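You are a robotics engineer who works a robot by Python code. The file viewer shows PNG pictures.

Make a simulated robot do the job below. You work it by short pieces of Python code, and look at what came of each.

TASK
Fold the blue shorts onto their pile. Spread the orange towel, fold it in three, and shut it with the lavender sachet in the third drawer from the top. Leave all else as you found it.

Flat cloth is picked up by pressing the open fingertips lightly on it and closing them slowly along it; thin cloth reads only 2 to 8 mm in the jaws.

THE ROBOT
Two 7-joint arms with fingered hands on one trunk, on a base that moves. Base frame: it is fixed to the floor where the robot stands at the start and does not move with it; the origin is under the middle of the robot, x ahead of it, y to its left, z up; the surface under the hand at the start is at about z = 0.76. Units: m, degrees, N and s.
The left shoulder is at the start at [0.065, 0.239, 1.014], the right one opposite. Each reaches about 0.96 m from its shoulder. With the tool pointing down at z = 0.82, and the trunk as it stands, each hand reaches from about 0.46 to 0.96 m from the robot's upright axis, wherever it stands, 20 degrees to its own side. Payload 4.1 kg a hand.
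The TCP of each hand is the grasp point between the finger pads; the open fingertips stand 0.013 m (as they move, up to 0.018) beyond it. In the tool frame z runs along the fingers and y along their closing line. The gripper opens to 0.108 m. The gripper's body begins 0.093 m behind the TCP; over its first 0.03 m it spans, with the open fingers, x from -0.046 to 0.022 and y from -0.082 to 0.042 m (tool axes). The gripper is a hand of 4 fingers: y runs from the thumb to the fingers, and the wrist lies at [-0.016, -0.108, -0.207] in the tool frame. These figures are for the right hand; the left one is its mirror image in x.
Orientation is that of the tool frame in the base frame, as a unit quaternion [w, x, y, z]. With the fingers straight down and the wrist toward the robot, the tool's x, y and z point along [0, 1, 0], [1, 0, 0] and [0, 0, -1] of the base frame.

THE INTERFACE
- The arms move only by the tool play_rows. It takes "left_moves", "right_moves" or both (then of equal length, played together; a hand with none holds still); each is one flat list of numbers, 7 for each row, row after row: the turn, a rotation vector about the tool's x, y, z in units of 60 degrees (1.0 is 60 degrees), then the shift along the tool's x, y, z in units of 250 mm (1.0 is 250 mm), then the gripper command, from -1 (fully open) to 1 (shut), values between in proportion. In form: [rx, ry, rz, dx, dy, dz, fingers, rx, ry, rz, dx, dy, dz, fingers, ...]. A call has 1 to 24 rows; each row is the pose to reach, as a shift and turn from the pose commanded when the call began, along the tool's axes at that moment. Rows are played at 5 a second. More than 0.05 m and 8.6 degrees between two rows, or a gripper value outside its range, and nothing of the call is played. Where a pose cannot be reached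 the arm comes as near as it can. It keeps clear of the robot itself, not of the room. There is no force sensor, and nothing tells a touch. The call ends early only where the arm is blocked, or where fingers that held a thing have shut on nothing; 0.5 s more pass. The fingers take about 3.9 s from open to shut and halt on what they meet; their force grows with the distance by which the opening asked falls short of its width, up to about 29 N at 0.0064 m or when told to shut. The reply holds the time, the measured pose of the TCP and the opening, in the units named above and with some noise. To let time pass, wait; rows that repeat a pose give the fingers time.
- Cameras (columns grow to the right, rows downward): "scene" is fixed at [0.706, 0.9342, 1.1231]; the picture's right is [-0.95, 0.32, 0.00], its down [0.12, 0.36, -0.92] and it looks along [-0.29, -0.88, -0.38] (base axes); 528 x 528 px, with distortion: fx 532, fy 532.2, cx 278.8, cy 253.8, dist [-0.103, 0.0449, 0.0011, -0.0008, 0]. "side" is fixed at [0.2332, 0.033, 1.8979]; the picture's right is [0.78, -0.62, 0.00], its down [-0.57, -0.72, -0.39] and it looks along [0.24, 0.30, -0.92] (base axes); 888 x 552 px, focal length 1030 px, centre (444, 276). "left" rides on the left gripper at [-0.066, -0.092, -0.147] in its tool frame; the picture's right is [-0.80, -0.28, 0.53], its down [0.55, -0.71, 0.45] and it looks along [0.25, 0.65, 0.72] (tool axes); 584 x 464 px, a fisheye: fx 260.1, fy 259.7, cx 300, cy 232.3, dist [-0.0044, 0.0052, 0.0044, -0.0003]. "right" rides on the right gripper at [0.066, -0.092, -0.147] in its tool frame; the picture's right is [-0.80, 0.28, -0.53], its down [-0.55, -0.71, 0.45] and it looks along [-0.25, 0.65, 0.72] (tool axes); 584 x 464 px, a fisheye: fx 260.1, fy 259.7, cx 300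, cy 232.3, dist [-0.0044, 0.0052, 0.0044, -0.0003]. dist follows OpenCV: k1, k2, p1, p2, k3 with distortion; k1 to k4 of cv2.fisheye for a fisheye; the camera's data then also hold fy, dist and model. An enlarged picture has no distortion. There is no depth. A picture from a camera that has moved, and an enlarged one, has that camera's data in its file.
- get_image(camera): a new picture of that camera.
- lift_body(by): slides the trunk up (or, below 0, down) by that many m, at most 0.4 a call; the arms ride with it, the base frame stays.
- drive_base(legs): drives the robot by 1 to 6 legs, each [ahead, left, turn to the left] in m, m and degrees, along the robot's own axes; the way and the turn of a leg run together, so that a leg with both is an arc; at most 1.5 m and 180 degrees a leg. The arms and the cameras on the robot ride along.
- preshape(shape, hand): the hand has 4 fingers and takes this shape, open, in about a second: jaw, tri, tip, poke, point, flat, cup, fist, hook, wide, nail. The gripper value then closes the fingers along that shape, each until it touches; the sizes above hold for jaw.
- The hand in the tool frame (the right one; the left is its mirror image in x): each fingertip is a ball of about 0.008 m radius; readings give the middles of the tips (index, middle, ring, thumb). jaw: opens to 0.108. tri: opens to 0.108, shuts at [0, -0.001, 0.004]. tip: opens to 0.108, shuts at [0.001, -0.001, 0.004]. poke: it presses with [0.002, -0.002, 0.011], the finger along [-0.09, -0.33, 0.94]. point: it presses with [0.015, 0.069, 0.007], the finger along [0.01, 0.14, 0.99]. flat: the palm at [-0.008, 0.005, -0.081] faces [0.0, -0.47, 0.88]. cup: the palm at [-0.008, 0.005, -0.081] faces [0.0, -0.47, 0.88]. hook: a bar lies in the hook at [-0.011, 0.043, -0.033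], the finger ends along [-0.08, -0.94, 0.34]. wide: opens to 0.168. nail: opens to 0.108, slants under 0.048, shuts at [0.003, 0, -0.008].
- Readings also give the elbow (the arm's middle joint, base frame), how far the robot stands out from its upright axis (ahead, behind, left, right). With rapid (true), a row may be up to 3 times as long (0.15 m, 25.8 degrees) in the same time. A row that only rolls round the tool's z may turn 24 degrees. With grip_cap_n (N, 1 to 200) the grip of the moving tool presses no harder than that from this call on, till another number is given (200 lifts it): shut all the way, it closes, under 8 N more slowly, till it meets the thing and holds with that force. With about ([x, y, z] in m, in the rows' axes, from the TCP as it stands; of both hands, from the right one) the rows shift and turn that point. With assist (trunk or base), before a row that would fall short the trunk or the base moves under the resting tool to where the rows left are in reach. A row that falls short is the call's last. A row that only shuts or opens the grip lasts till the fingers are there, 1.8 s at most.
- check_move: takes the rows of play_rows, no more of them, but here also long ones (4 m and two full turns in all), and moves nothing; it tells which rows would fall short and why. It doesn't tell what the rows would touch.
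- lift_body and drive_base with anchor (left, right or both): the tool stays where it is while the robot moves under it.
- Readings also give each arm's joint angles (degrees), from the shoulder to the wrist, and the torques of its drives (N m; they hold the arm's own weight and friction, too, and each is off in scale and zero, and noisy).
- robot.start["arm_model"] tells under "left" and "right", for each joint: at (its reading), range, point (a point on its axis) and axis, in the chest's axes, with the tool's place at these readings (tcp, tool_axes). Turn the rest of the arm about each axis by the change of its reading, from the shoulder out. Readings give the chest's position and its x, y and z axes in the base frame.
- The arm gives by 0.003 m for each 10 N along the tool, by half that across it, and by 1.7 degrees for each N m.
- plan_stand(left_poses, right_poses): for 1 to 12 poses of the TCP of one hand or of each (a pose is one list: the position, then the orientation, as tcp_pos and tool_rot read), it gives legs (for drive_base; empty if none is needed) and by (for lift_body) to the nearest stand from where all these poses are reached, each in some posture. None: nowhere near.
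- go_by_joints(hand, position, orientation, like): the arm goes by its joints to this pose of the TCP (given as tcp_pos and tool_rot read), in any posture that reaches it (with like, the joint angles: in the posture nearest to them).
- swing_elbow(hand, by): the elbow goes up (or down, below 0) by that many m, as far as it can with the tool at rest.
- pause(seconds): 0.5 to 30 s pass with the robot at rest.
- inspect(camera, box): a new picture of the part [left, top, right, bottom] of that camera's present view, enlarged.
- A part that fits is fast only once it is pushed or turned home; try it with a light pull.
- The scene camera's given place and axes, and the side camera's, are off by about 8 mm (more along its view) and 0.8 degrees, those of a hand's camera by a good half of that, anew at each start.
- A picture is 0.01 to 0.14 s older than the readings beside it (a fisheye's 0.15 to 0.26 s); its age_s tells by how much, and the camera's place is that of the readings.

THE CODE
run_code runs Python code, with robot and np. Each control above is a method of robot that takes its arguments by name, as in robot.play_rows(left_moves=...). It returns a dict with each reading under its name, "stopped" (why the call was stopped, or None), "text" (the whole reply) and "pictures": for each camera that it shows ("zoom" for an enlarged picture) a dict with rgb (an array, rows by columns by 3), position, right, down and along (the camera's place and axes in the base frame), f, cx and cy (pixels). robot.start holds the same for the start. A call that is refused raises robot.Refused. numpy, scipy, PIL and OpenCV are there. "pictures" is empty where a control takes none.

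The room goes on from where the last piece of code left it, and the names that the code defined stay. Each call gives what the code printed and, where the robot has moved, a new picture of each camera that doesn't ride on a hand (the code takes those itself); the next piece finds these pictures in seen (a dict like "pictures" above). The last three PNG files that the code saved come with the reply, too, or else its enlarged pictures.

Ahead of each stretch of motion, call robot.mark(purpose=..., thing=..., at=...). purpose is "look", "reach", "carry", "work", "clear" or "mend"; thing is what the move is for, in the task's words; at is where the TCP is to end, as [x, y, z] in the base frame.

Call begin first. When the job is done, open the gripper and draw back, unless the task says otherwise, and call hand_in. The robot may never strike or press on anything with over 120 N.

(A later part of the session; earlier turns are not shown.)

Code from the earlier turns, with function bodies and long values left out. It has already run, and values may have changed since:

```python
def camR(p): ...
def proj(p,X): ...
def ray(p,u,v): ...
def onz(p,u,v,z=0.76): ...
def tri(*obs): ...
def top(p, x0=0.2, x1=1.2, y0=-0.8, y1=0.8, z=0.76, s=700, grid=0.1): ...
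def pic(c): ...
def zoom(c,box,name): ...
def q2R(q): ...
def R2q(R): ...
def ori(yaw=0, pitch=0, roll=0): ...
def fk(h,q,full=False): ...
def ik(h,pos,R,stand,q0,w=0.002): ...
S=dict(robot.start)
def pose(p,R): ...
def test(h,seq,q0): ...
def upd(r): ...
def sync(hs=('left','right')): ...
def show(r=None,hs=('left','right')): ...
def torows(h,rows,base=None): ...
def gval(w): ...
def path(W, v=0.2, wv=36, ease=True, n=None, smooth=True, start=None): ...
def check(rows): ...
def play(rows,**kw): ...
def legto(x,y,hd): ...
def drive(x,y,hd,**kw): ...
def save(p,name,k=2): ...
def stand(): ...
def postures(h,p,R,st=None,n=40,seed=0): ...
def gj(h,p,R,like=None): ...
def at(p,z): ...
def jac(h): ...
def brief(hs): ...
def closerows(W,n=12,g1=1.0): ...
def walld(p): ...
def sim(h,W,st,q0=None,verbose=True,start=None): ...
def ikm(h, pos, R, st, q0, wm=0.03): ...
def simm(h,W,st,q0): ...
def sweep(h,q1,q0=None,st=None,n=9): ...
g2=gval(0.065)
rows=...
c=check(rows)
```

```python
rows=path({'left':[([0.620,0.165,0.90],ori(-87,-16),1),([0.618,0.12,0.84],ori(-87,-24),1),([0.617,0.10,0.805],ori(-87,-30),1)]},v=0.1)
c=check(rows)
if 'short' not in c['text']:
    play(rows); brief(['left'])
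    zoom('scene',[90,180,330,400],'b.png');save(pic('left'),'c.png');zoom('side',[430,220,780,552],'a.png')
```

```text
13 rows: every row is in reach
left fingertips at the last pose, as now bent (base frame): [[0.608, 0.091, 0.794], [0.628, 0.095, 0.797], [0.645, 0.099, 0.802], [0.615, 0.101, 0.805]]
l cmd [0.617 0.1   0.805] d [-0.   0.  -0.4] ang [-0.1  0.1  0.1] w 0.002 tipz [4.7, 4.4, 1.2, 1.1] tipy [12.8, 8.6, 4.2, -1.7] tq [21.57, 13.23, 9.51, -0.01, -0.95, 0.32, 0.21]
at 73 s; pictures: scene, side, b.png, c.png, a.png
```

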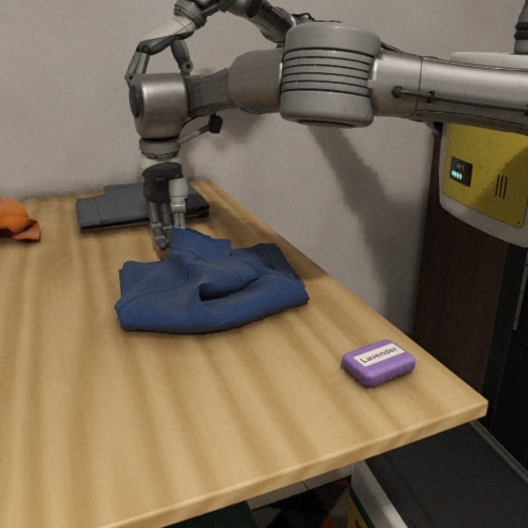

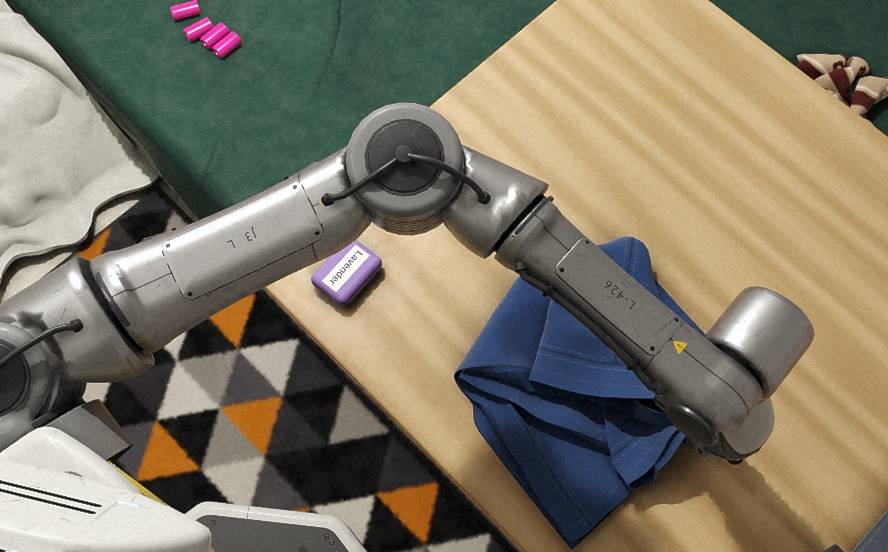

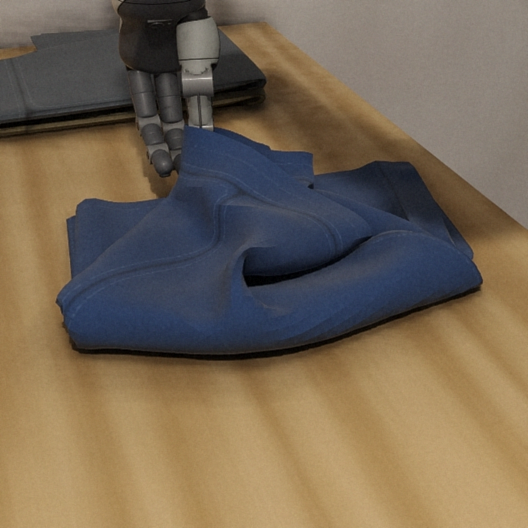

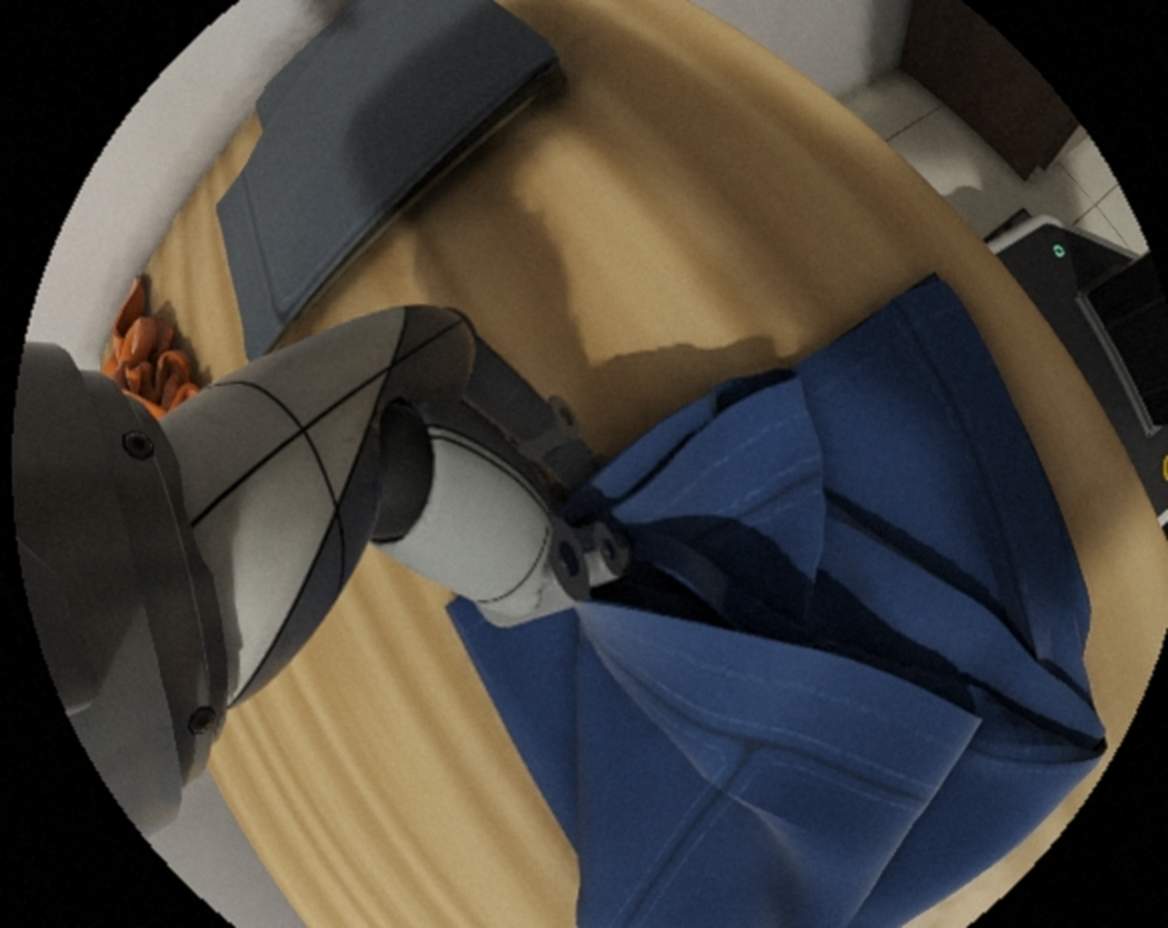

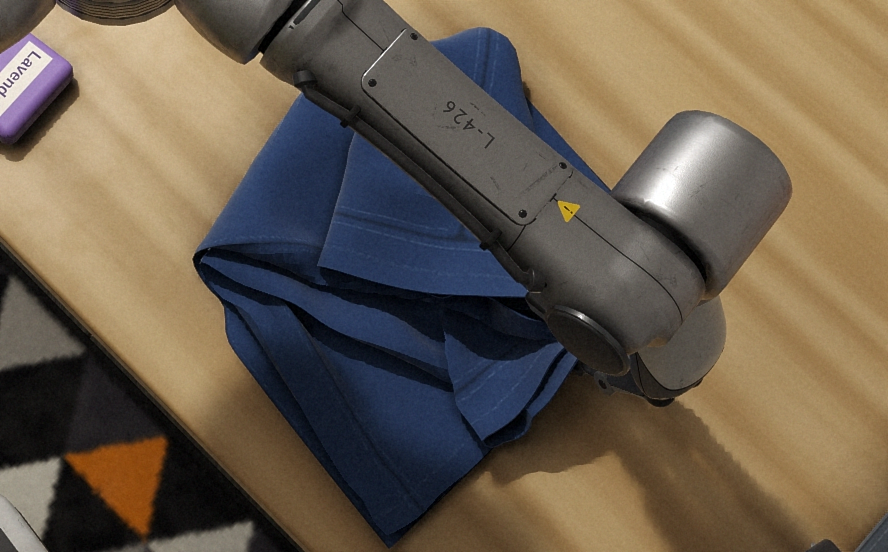

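```python
robot.mark(purpose='clear',thing='blue shorts',at=[0.60,0.12,0.92])
rows={'left':[(np.array([0.617,0.099-0.001*i,0.803]),ori(-87,-30+i),1+(gval(0.03)-1)*min(1,(i+1)/5)) for i in range(6)]}
rows['left']+=path({'left':[([0.615,0.075,0.83],ori(-87,-20),gval(0.04)),([0.60,0.11,0.93],ori(-65,0),gval(0.05))]},v=0.12,start={'left':rows['left'][-1]})['left']
c=check(rows)
if 'short' not in c['text']:
    play(rows); brief(['left'])
    P7={c:pic(c) for c in ['left','right','side','scene']}
    zoom('scene',[90,180,330,400],'b.png');save(P7['left'],'c.png');save(P7['right'],'a.png')
```

```text
14 rows: every row is in reach
left fingertips at the last pose, as now bent (base frame): [[0.597, 0.095, 0.924], [0.614, 0.107, 0.925], [0.627, 0.118, 0.928], [0.598, 0.11, 0.928]]
l cmd [0.6  0.11 0.93] d [ 0.1 -0.1 -0.4] ang [-0.2 -0.   0.1] w 0.0493 tipz [4.5, 4.0, -0.5, 3.0] tipy [33.3, 32.0, 33.5, -32.6] tq [20.81, 11.35, 10.23, -0.69, -1.48, 0.94, 0.16]
at 76 s; pictures: scene, side, b.png, c.png, a.png
```

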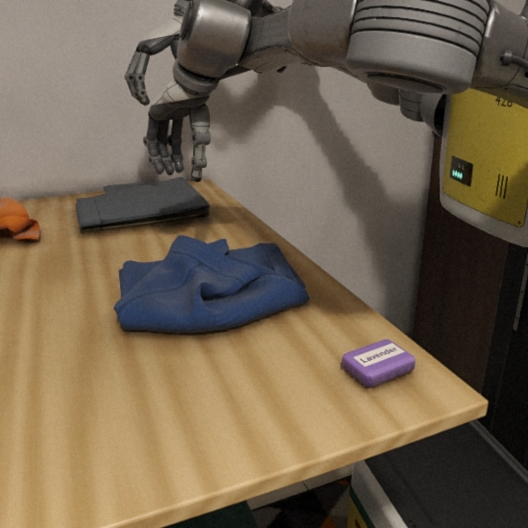

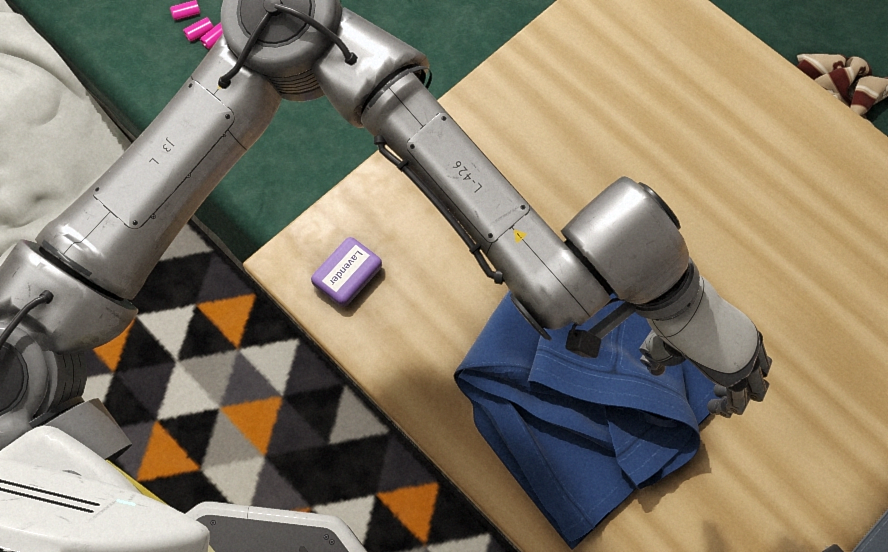

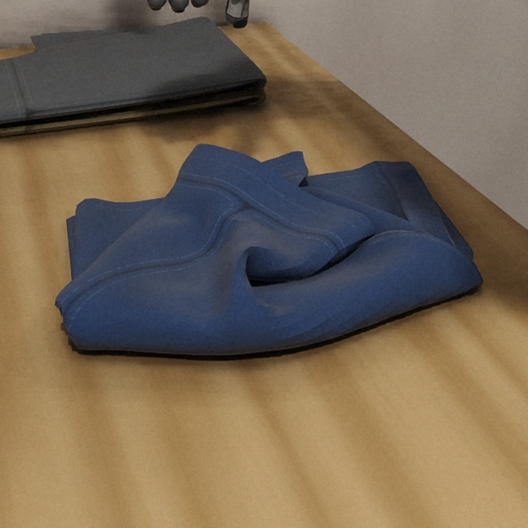

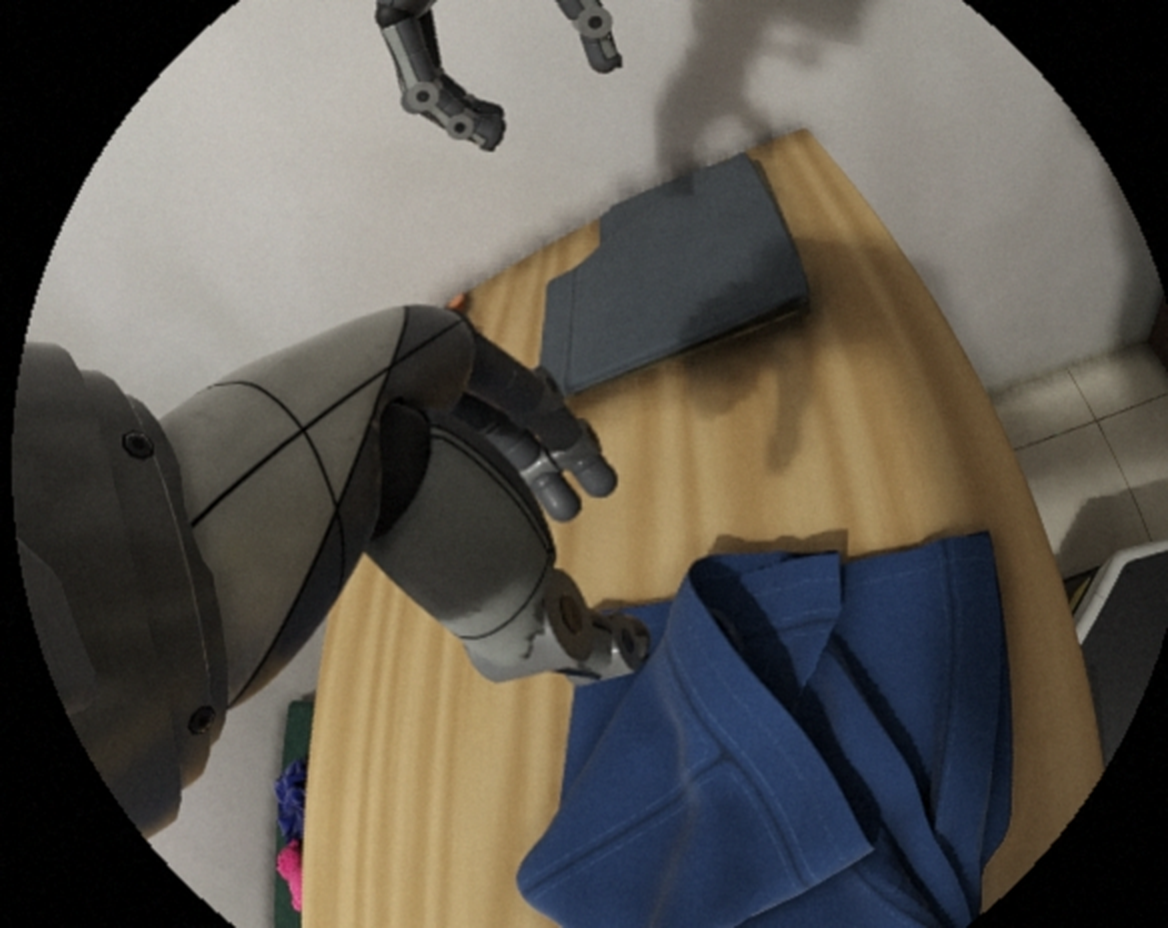

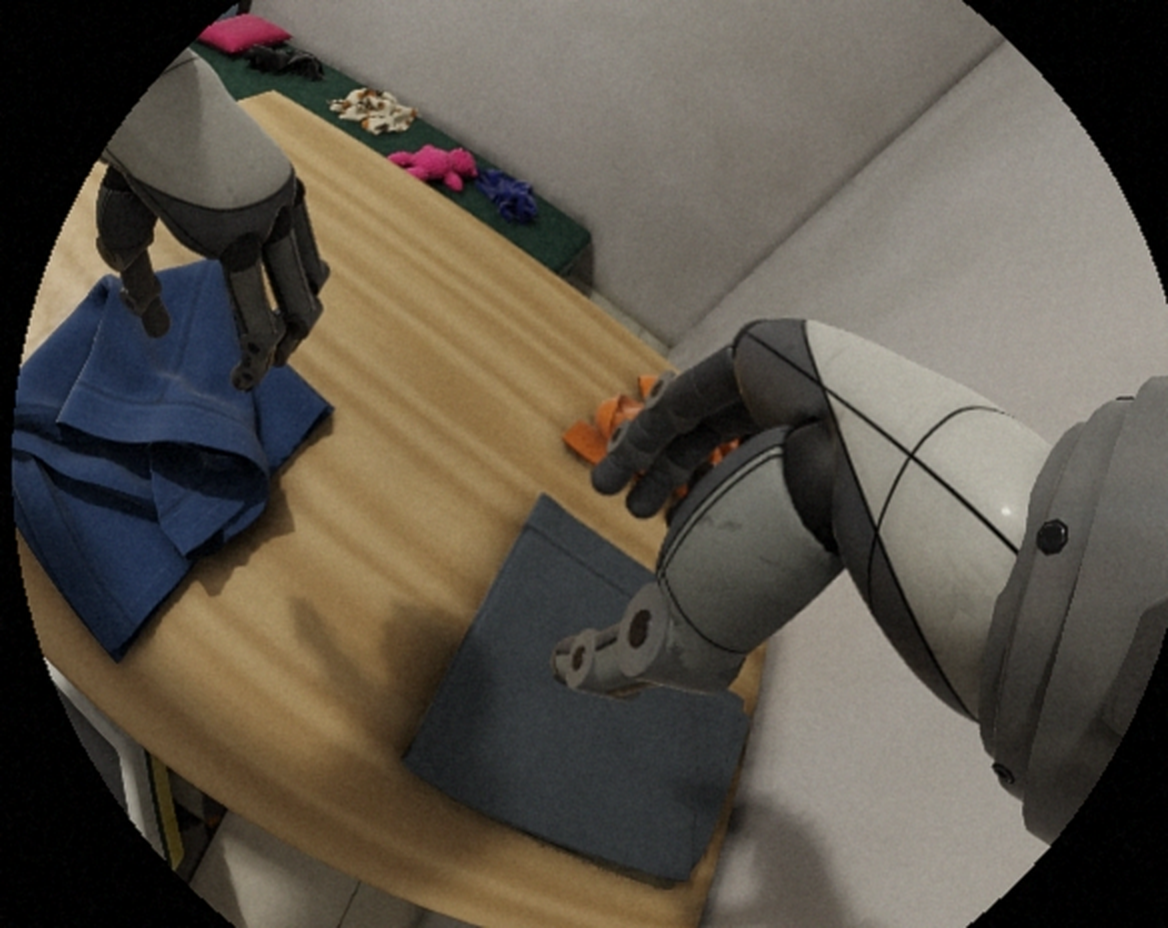

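```python
za=zoom('left',[290,260,470,440],'a.png');zb=zoom('right',[10,160,160,310],'b.png');zc=zoom('side',[480,290,730,510],'c.png')
```

```text
at 76 s; pictures: a.png, b.png, c.png
```

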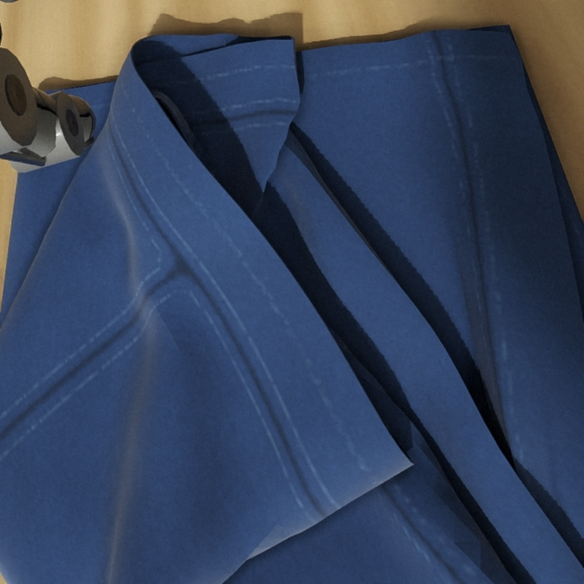

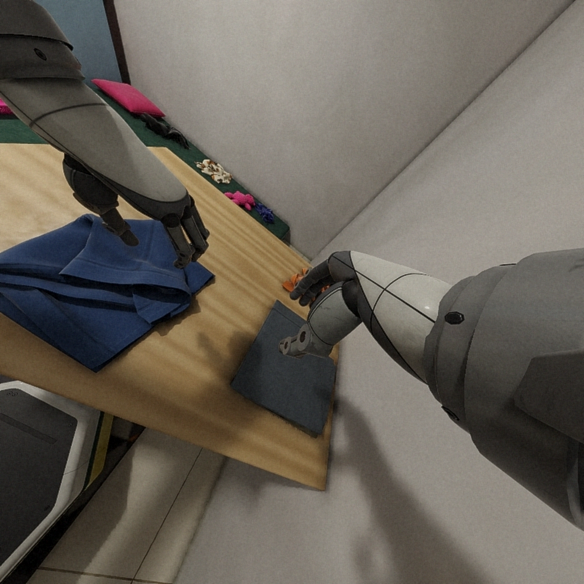

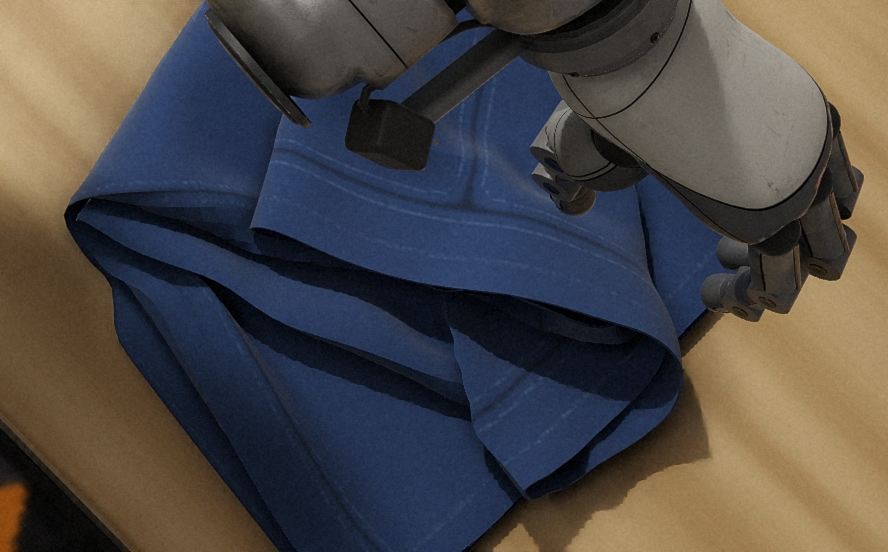

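```python
for n,a,b in [('T',(178,272),(470,208)),('crease',(412,463),(250,226)),('Bp',(293,38),(527,499)),('band at crease',(328,510),(270,150))]:
    print(n,tri((za,)+a,(zc,)+b))
print('T',tri((za,178,272),(P7['scene'],196,274),(P7['right'],215/2,408/2)))
print('crease',tri((za,412,463),(P7['right'],57/2,423/2)))
print('Bp',tri((za,293,38),(P7['right'],186/2,556/2)))
print('hem near',tri((za,510,27),(P7['right'],117/2,658/2),(P7['side'],572,547)))
top(P7['left'],x0=0.40,x1=0.78,y0=0.0,y1=0.40,z=0.795,s=2000,grid=0.025).save('a.png')
top(P7['side'],x0=0.40,x1=0.78,y0=0.0,y1=0.40,z=0.795,s=2000,grid=0.025).save('b.png')
print(P7['right']['rgb'].shape)
zb=zoom('right',[30,170,150,290],'c.png')
```

```text
T (array([0.58540934, 0.17927003, 0.83280713]), [0.0016606123524492426, 0.0016606123524496128])
crease (array([0.51845724, 0.23866334, 0.77374617]), [0.0035603684700692565, 0.003560368470069182])
Bp (array([0.5301603 , 0.07169259, 0.79802697]), [0.002401398359912633, 0.0024013983599128035])
band at crease (array([0.55699524, 0.26846348, 0.74155064]), [0.0029023107548416093, 0.002902310754841506])
T (array([0.61083309, 0.16886217, 0.7753259 ]), [0.014499471533568545, 0.022536240251228204, 0.030918320802808312])
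crease (array([0.51906926, 0.23243497, 0.78552045]), [0.0019792980384024895, 0.0019792980384022965])
Bp (array([0.53420041, 0.06832252, 0.79136099]), [0.0010804400307307706, 0.0010804400307307723])
hem near (array([0.44105307, 0.06719724, 0.76441619]), [0.0032332171108723287, 0.003288378418043372, 0.004924026050569496])
(464, 584, 3)
at 76 s; pictures: a.png, b.png, c.png
```

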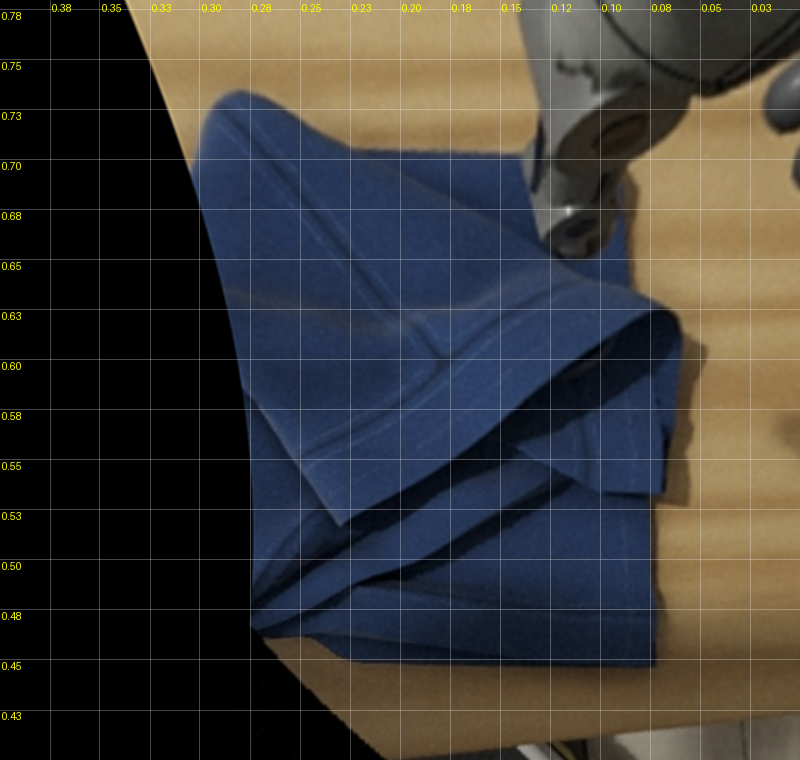

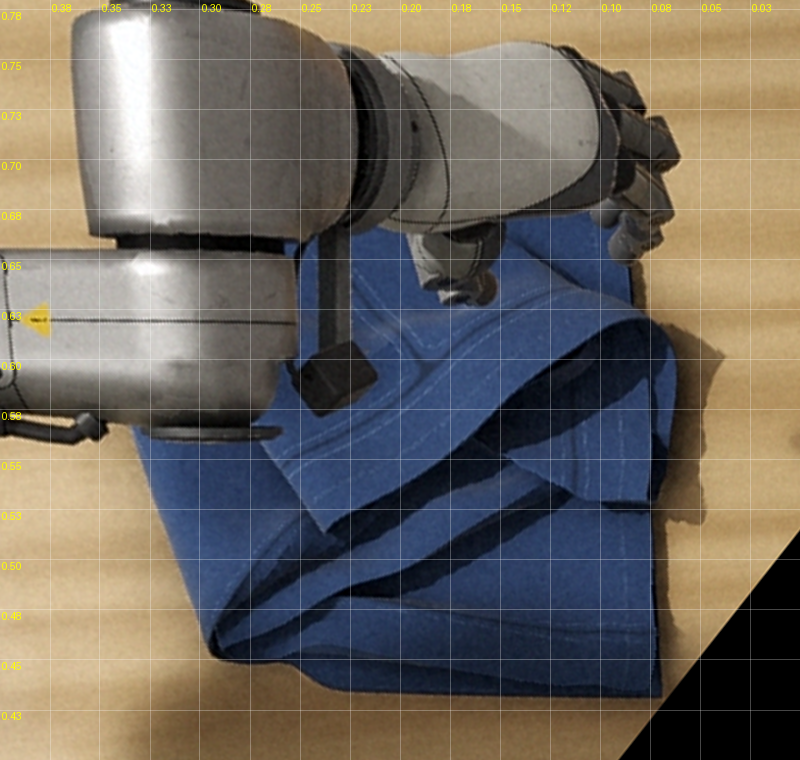

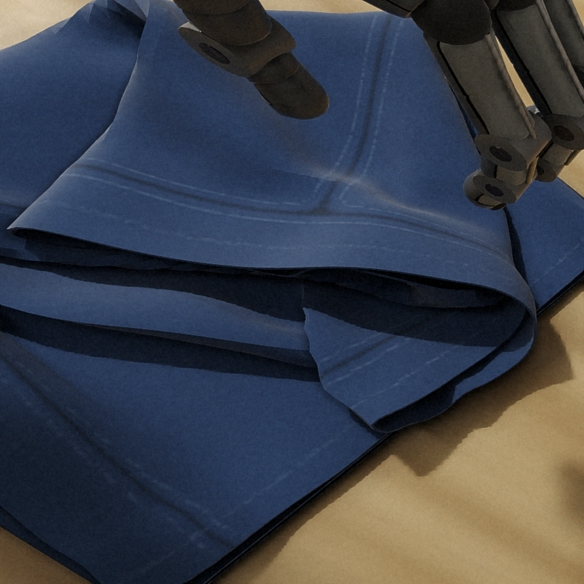

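```python
print('T',tri((za,178,272),(zb,318,208)),'crease',tri((za,412,463),(zb,8,230)))
robot.mark(purpose='mend',thing='blue shorts: waistband corner that folded over',at=[0.586,0.168,0.797])
g3=gval(0.05)
rows=path({'left':[([0.587,0.165,0.85],ori(-53),g3),([0.586,0.168,0.798],ori(-53),g3)]},v=0.1)
play(rows); brief(['left'])
zoom('left',[230,190,410,370],'a.png');zoom('right',[30,170,150,290],'b.png')
```

```text
T (array([0.60011627, 0.18178439, 0.79361466]), [0.0006881467962308551, 0.0006881467962308007]) crease (array([0.51815742, 0.23197274, 0.78753348]), [0.0011755888984582052, 0.0011755888984579235])
l cmd [0.586 0.168 0.798] d [-0.7  0.1  0.1] ang [ 0.  0. -0.] w 0.0493 tipz [4.5, 4.0, -0.5, 3.0] tipy [33.3, 32.0, 33.5, -32.6] tq [19.37, 9.41, 10.3, 0.6, -1.58, 0.44, 0.38]
at 79 s; pictures: scene, side, a.png, b.png
```

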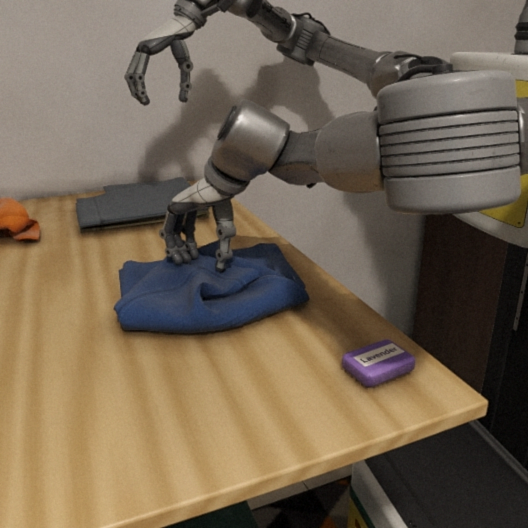

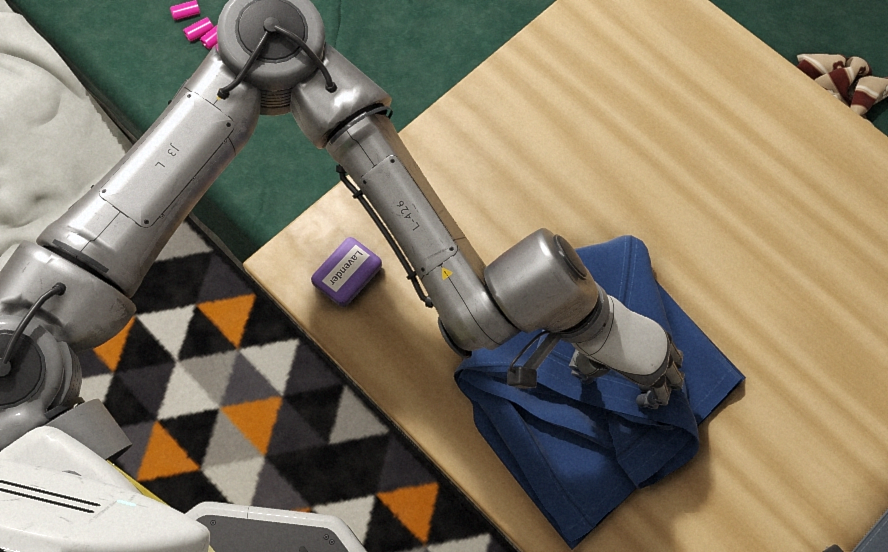

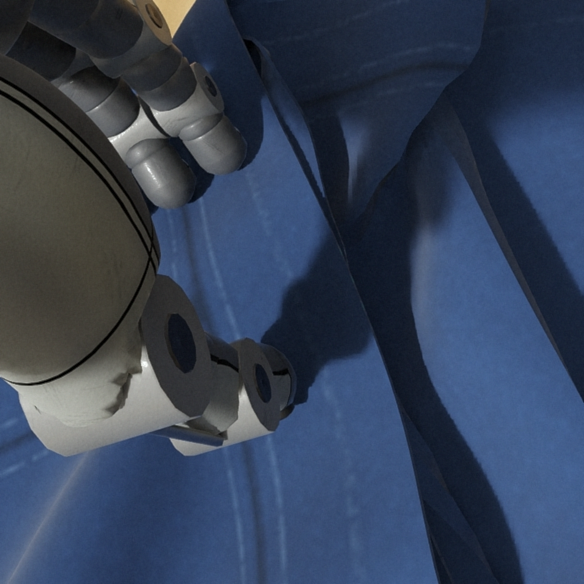

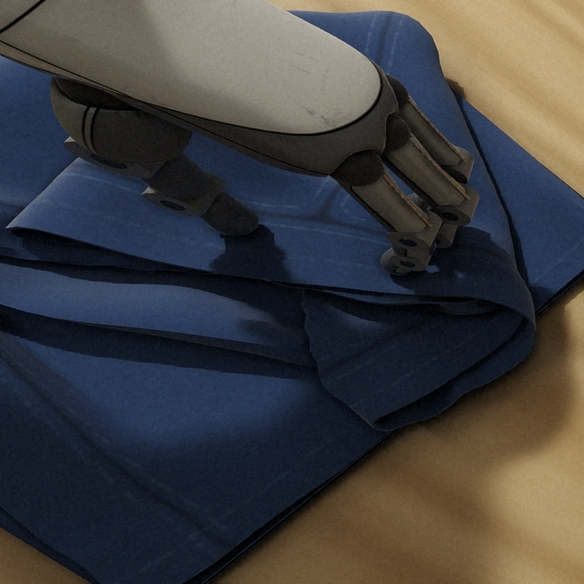

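```python
for z in [0.793,0.790,0.787]:
    play({'left':[(np.array([0.586,0.168,z]),ori(-53),g3)]}); brief(['left'])
    if S['left_tcp_pos'][2]-z>0.0007: break
play(closerows({'left':None},n=10)); brief(['left'])
zoom('left',[230,190,410,370],'a.png');zoom('right',[30,170,150,290],'b.png')
```

```text
l cmd [0.586 0.168 0.793] d [-0.6  0.4  0.4] ang [-0.   0.1 -0. ] w 0.0494 tipz [4.5, 4.0, -0.5, 3.0] tipy [33.3, 32.0, 33.5, -32.6] tq [18.87, 9.6, 9.78, 0.67, -1.58, 0.57, 0.29]
l cmd [0.586 0.168 0.79 ] d [-0.5 -0.1 -0.5] ang [ 0.  0. -0.] w 0.0498 tipz [4.5, 4.3, -0.5, 3.0] tipy [33.3, 33.0, 33.5, -32.6] tq [18.77, 10.15, 9.56, 1.3, -1.29, 0.63, 0.25]
l cmd [0.586 0.168 0.787] d [-0.2  0.1  0.3] ang [-0.1 -0.  -0. ] w 0.0496 tipz [4.5, 5.0, -0.5, 3.0] tipy [33.3, 33.1, 33.5, -32.6] tq [18.17, 9.14, 8.6, 0.6, -1.29, 0.21, 0.34]
l cmd [0.586 0.168 0.787] d [ 0.1  0.  -0.2] ang [-0.1 -0.   0.1] w 0.0073 tipz [3.0, 2.6, 0.0, 0.1] tipy [11.2, 12.8, 8.0, -1.8] tq [18.36, 8.99, 9.07, 1.78, -0.96, 0.35, 0.17]
at 85 s; pictures: scene, side, a.png, b.png
```

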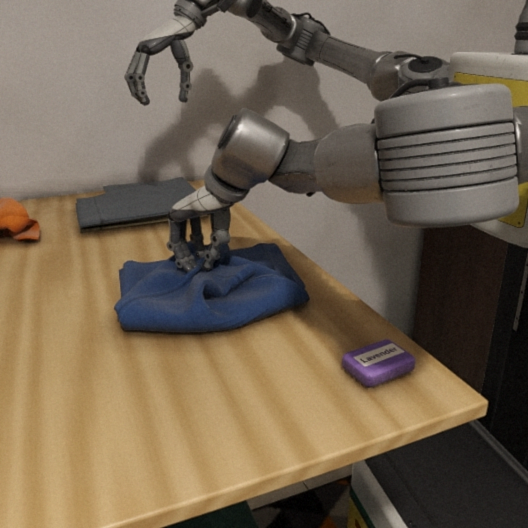

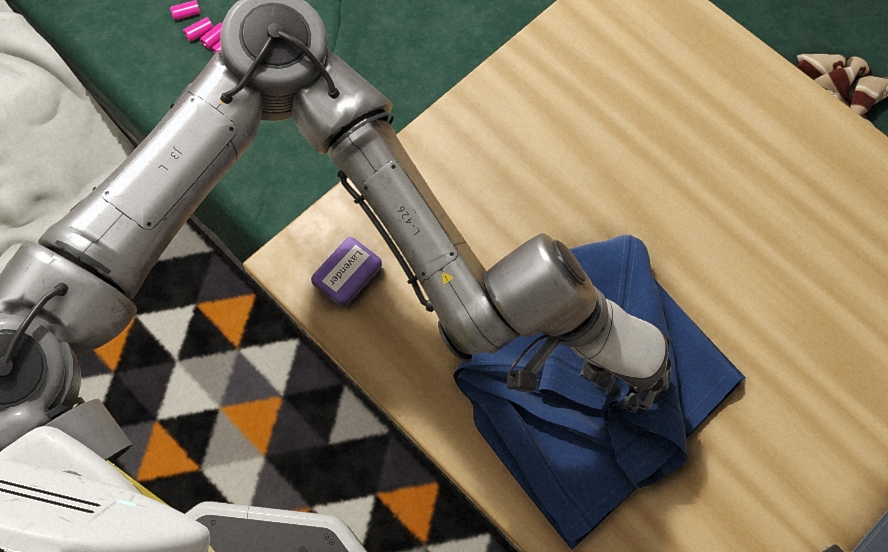

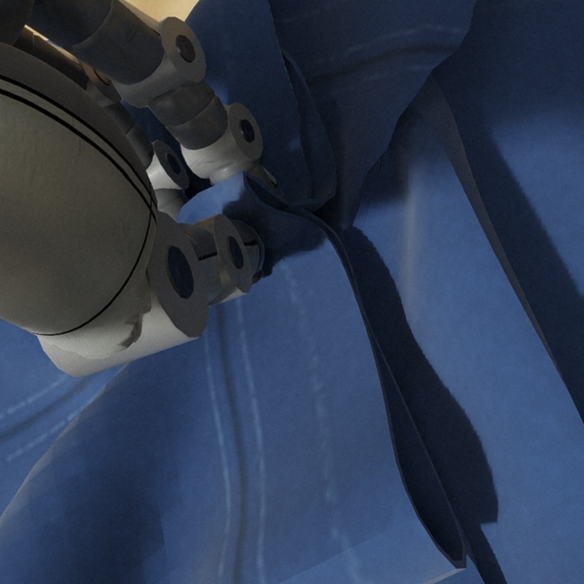

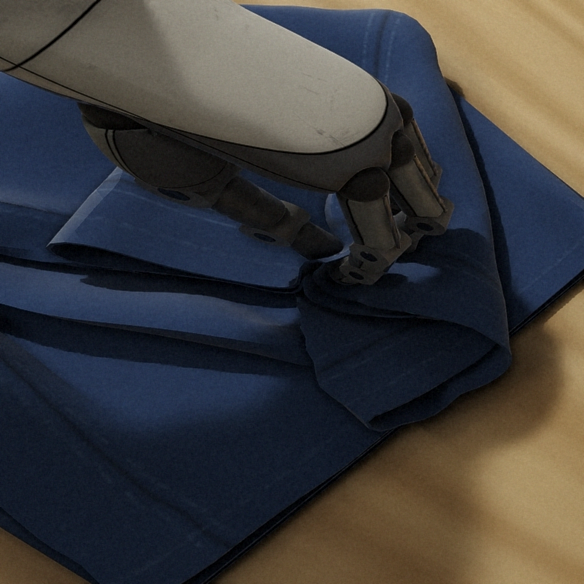

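```python
robot.mark(purpose='mend',thing='blue shorts: waistband corner that folded over',at=[0.715,0.108,0.81])
rows=path({'left':[([0.603,0.158,0.82],ori(-48),1),([0.655,0.128,0.845],ori(-30),1),([0.705,0.108,0.825],ori(-10,-5),1)]},v=0.07,wv=25)
c=check(rows)
if 'short' not in c['text']:
    play(rows); brief(['left'])
    save(pic('left'),'a.png');zoom('right',[30,150,180,300],'b.png');zoom('scene',[90,180,330,400],'c.png')
```

```text
14 rows: every row is in reach
left fingertips at the last pose, as now bent (base frame): [[0.713, 0.094, 0.821], [0.718, 0.116, 0.819], [0.718, 0.134, 0.824], [0.703, 0.107, 0.825]]
l cmd [0.705 0.108 0.825] d [ 0.  -0.  -0.8] ang [ 0.  -0.1 -0.1] w 0.0049 tipz [3.5, 3.3, -0.2, 1.0] tipy [13.6, 7.2, 5.8, -1.5] tq [22.27, 12.84, 10.19, -0.31, -1.94, 0.25, 0.34]
at 90 s; pictures: scene, side, a.png, b.png, c.png
```

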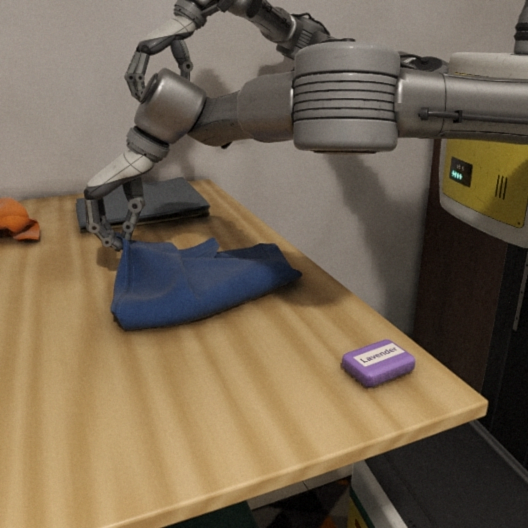

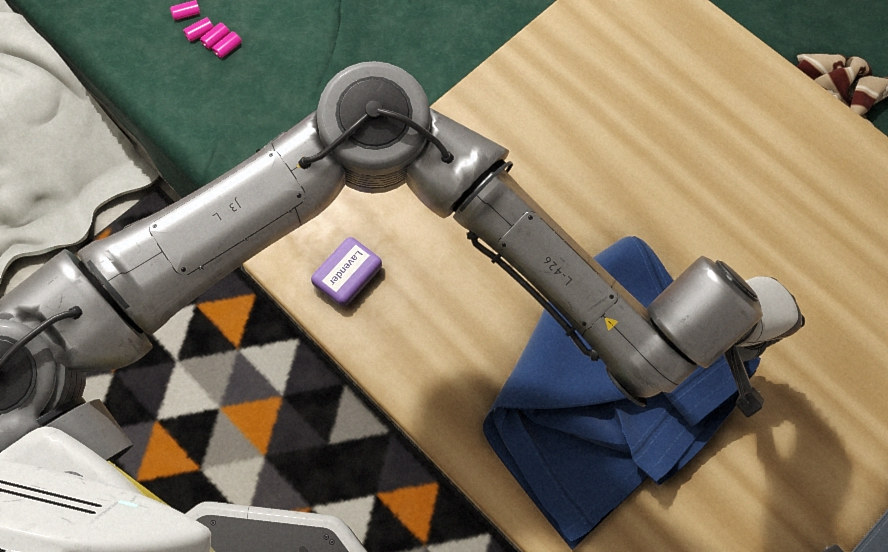

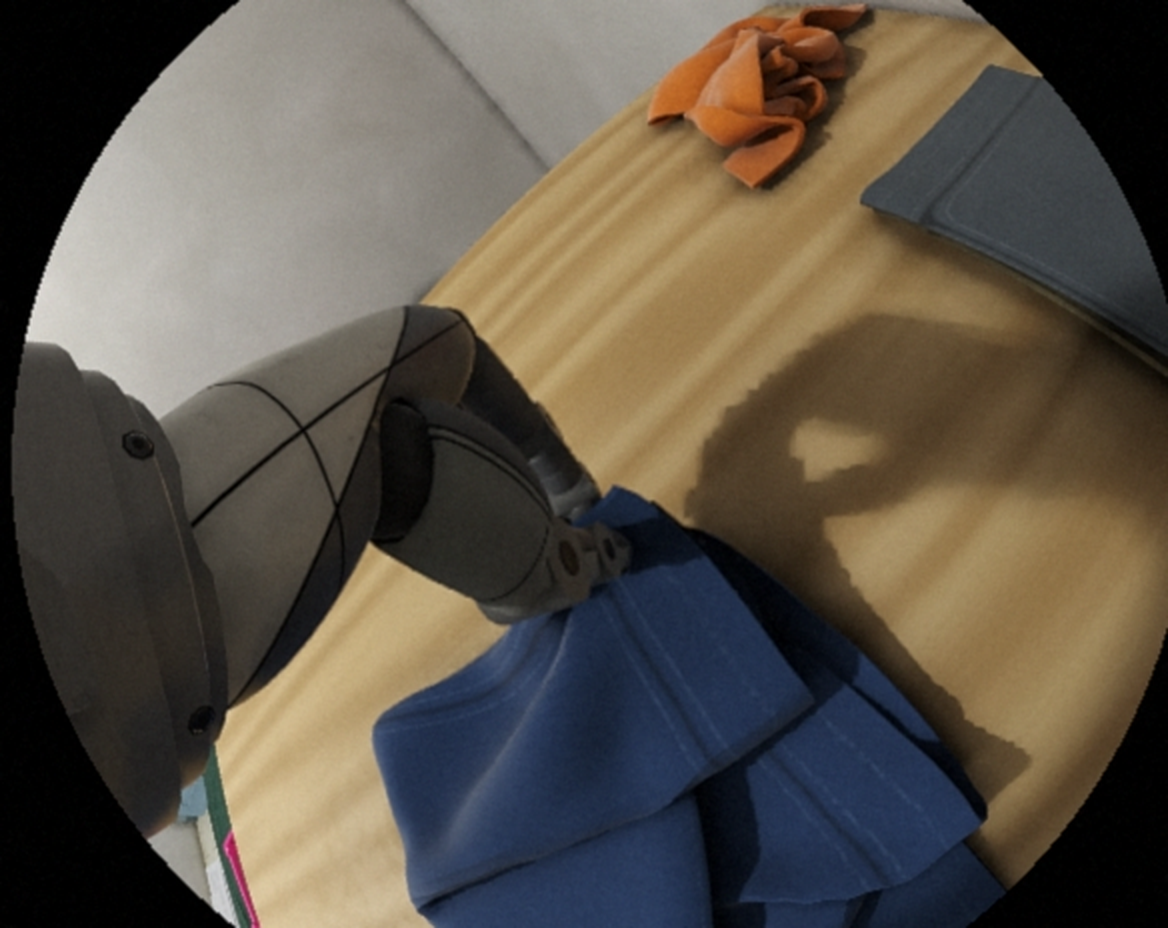

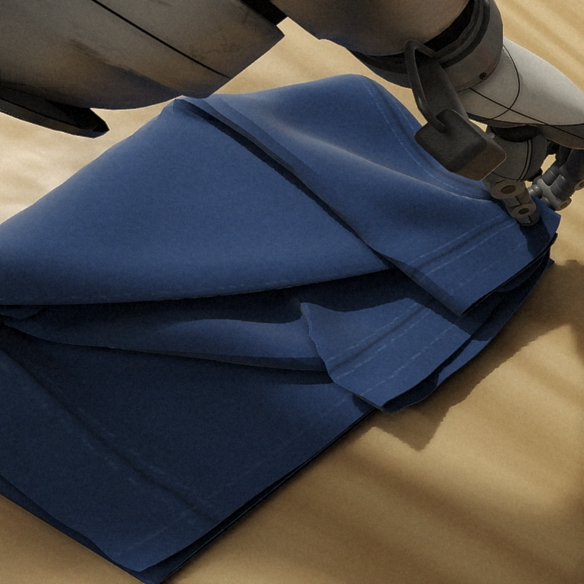

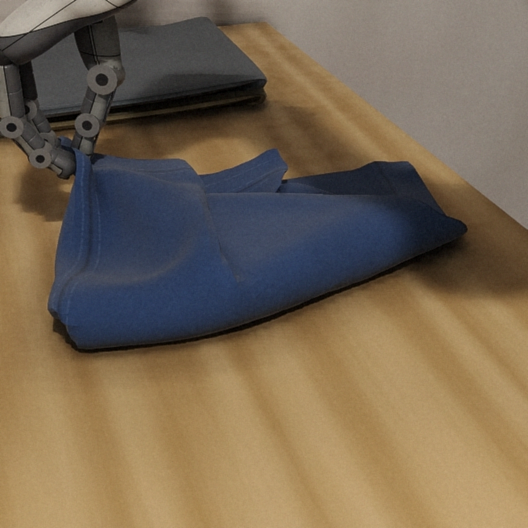

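```python
rows=path({'left':[([0.716,0.108,0.80],ori(-8,-12),1)]},v=0.05,wv=20)
p=rows['left'][-1]
rows['left']+=[(p[0],p[1],1+(gval(0.028)-1)*min(1,(i+1)/4)) for i in range(5)]
rows['left']+=path({'left':[([0.735,0.108,0.815],ori(-8,-10),gval(0.035)),([0.69,0.17,0.92],ori(-40,0),gval(0.045))]},v=0.12,start={'left':rows['left'][-1]})['left']
c=check(rows)
if 'short' not in c['text']:
    play(rows); brief(['left'])
    P8={c:pic(c) for c in ['left','right','side','scene']}
    save(P8['left'],'a.png');zb=zoom('right',[30,170,160,300],'b.png');top(P8['left'],x0=0.40,x1=0.78,y0=0.0,y1=0.40,z=0.785,s=2000,grid=0.025).save('c.png')
```

```text
19 rows: every row is in reach
left fingertips at the last pose, as now bent (base frame): [[0.699, 0.16, 0.915], [0.703, 0.174, 0.916], [0.713, 0.188, 0.919], [0.688, 0.169, 0.918]]
l cmd [0.69 0.17 0.92] d [-0.4  0.1 -0.4] ang [ 0.  -0.1 -0.3] w 0.0438 tipz [3.8, 4.6, 1.0, 2.7] tipy [30.4, 29.8, 29.8, -29.6] tq [21.66, 11.76, 10.24, -0.14, -1.63, 0.73, 0.24]
at 98 s; pictures: scene, side, a.png, b.png, c.png
```

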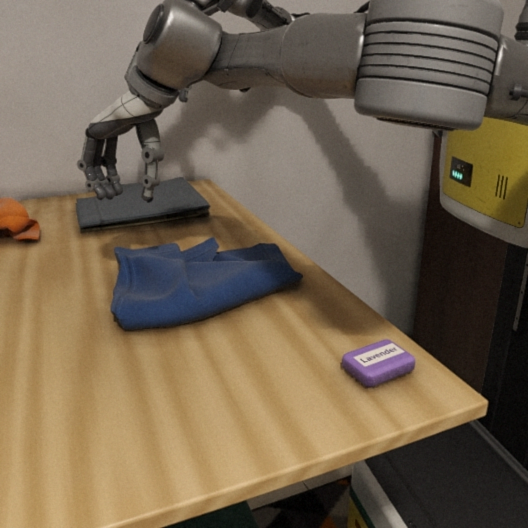

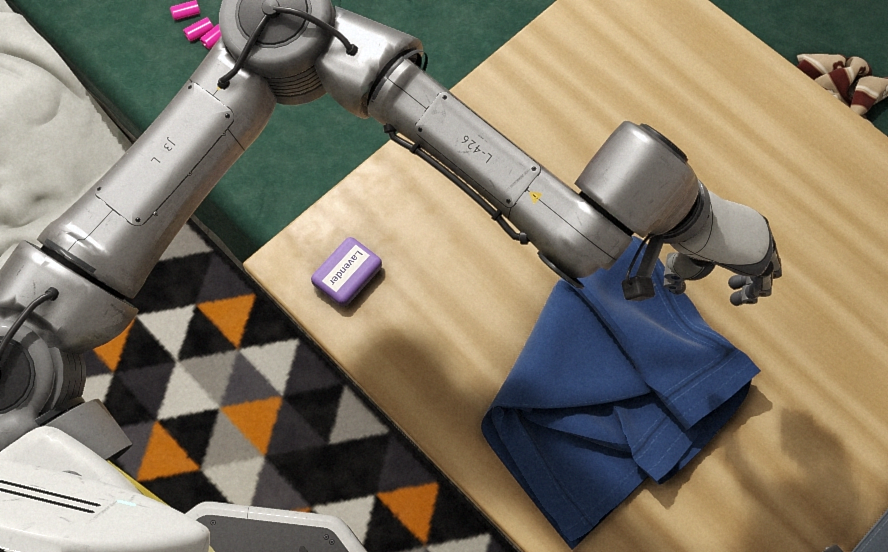

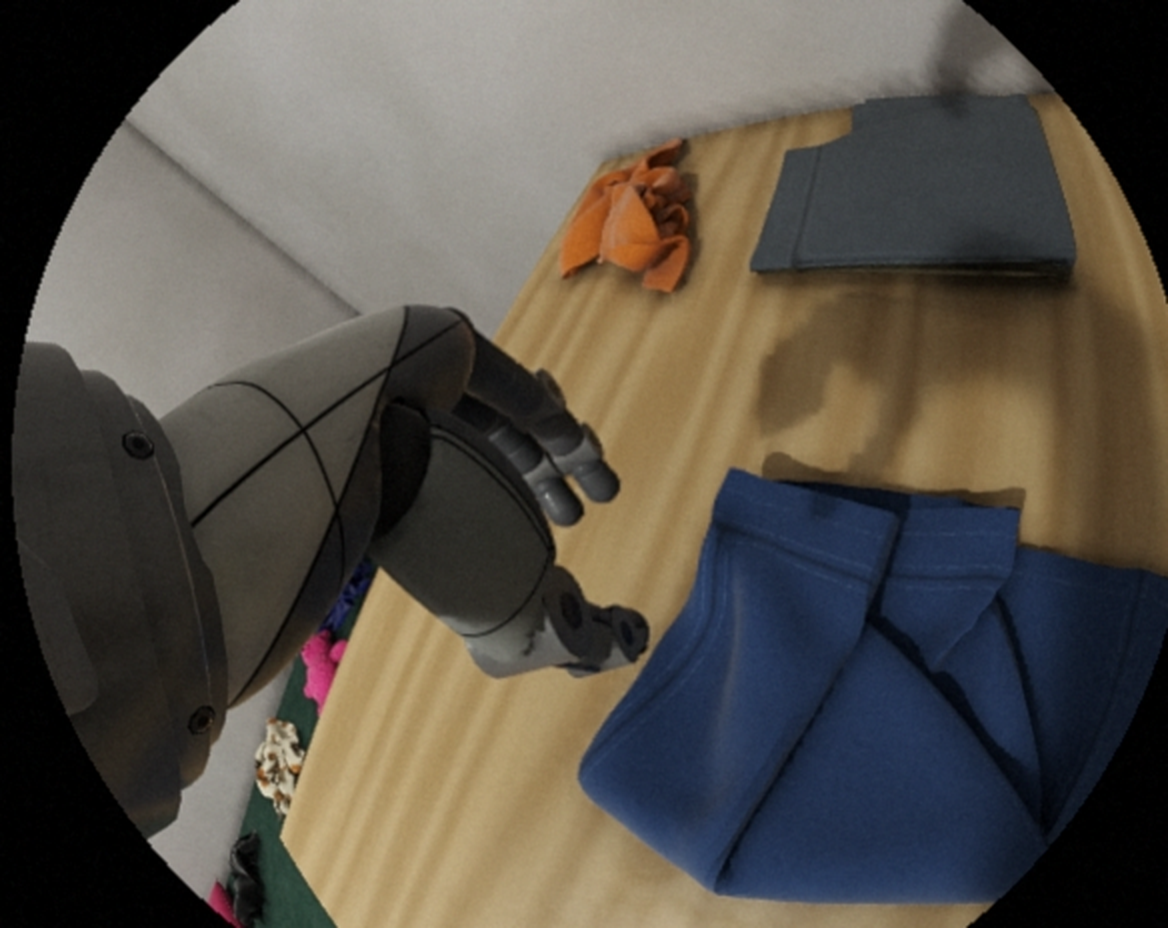

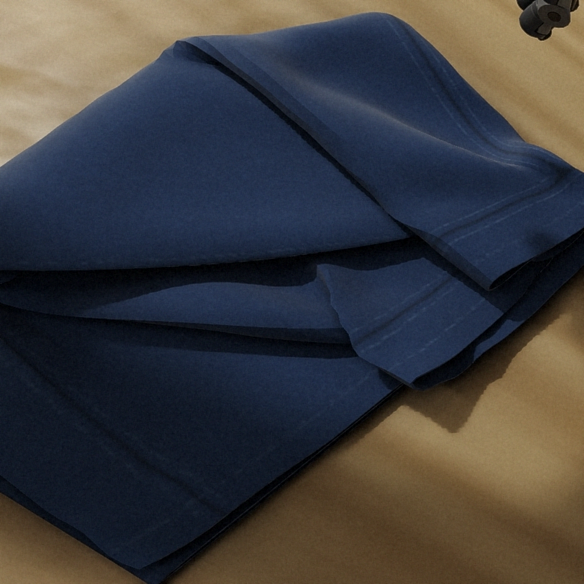

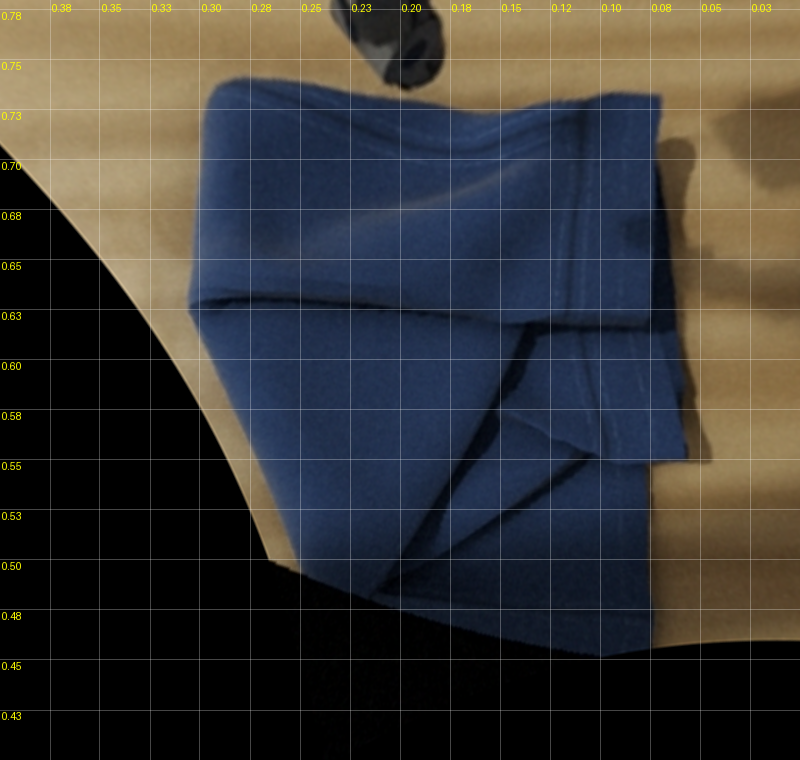

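```python
robot.mark(purpose='mend',thing='blue shorts: pleat in the top layer',at=[0.567,0.187,0.786])
g4=gval(0.045)
rows=path({'left':[([0.585,0.185,0.85],ori(-33),g4),([0.567,0.187,0.815],ori(-31),g4),([0.567,0.187,0.785],ori(-31),g4)]},v=0.12)
play(rows); brief(['left'])
zoom('left',[230,190,410,370],'a.png');zoom('right',[30,170,160,300],'b.png')
```

```text
l cmd [0.567 0.187 0.785] d [-0.1  0.8  0.1] ang [ 0.1 -0.1  0.1] w 0.044 tipz [3.8, 4.6, 1.0, 3.0] tipy [30.4, 29.8, 29.8, -31.1] tq [18.13, 9.92, 9.32, 1.49, -1.78, 0.31, 0.27]
at 101 s; pictures: scene, side, a.png, b.png
```

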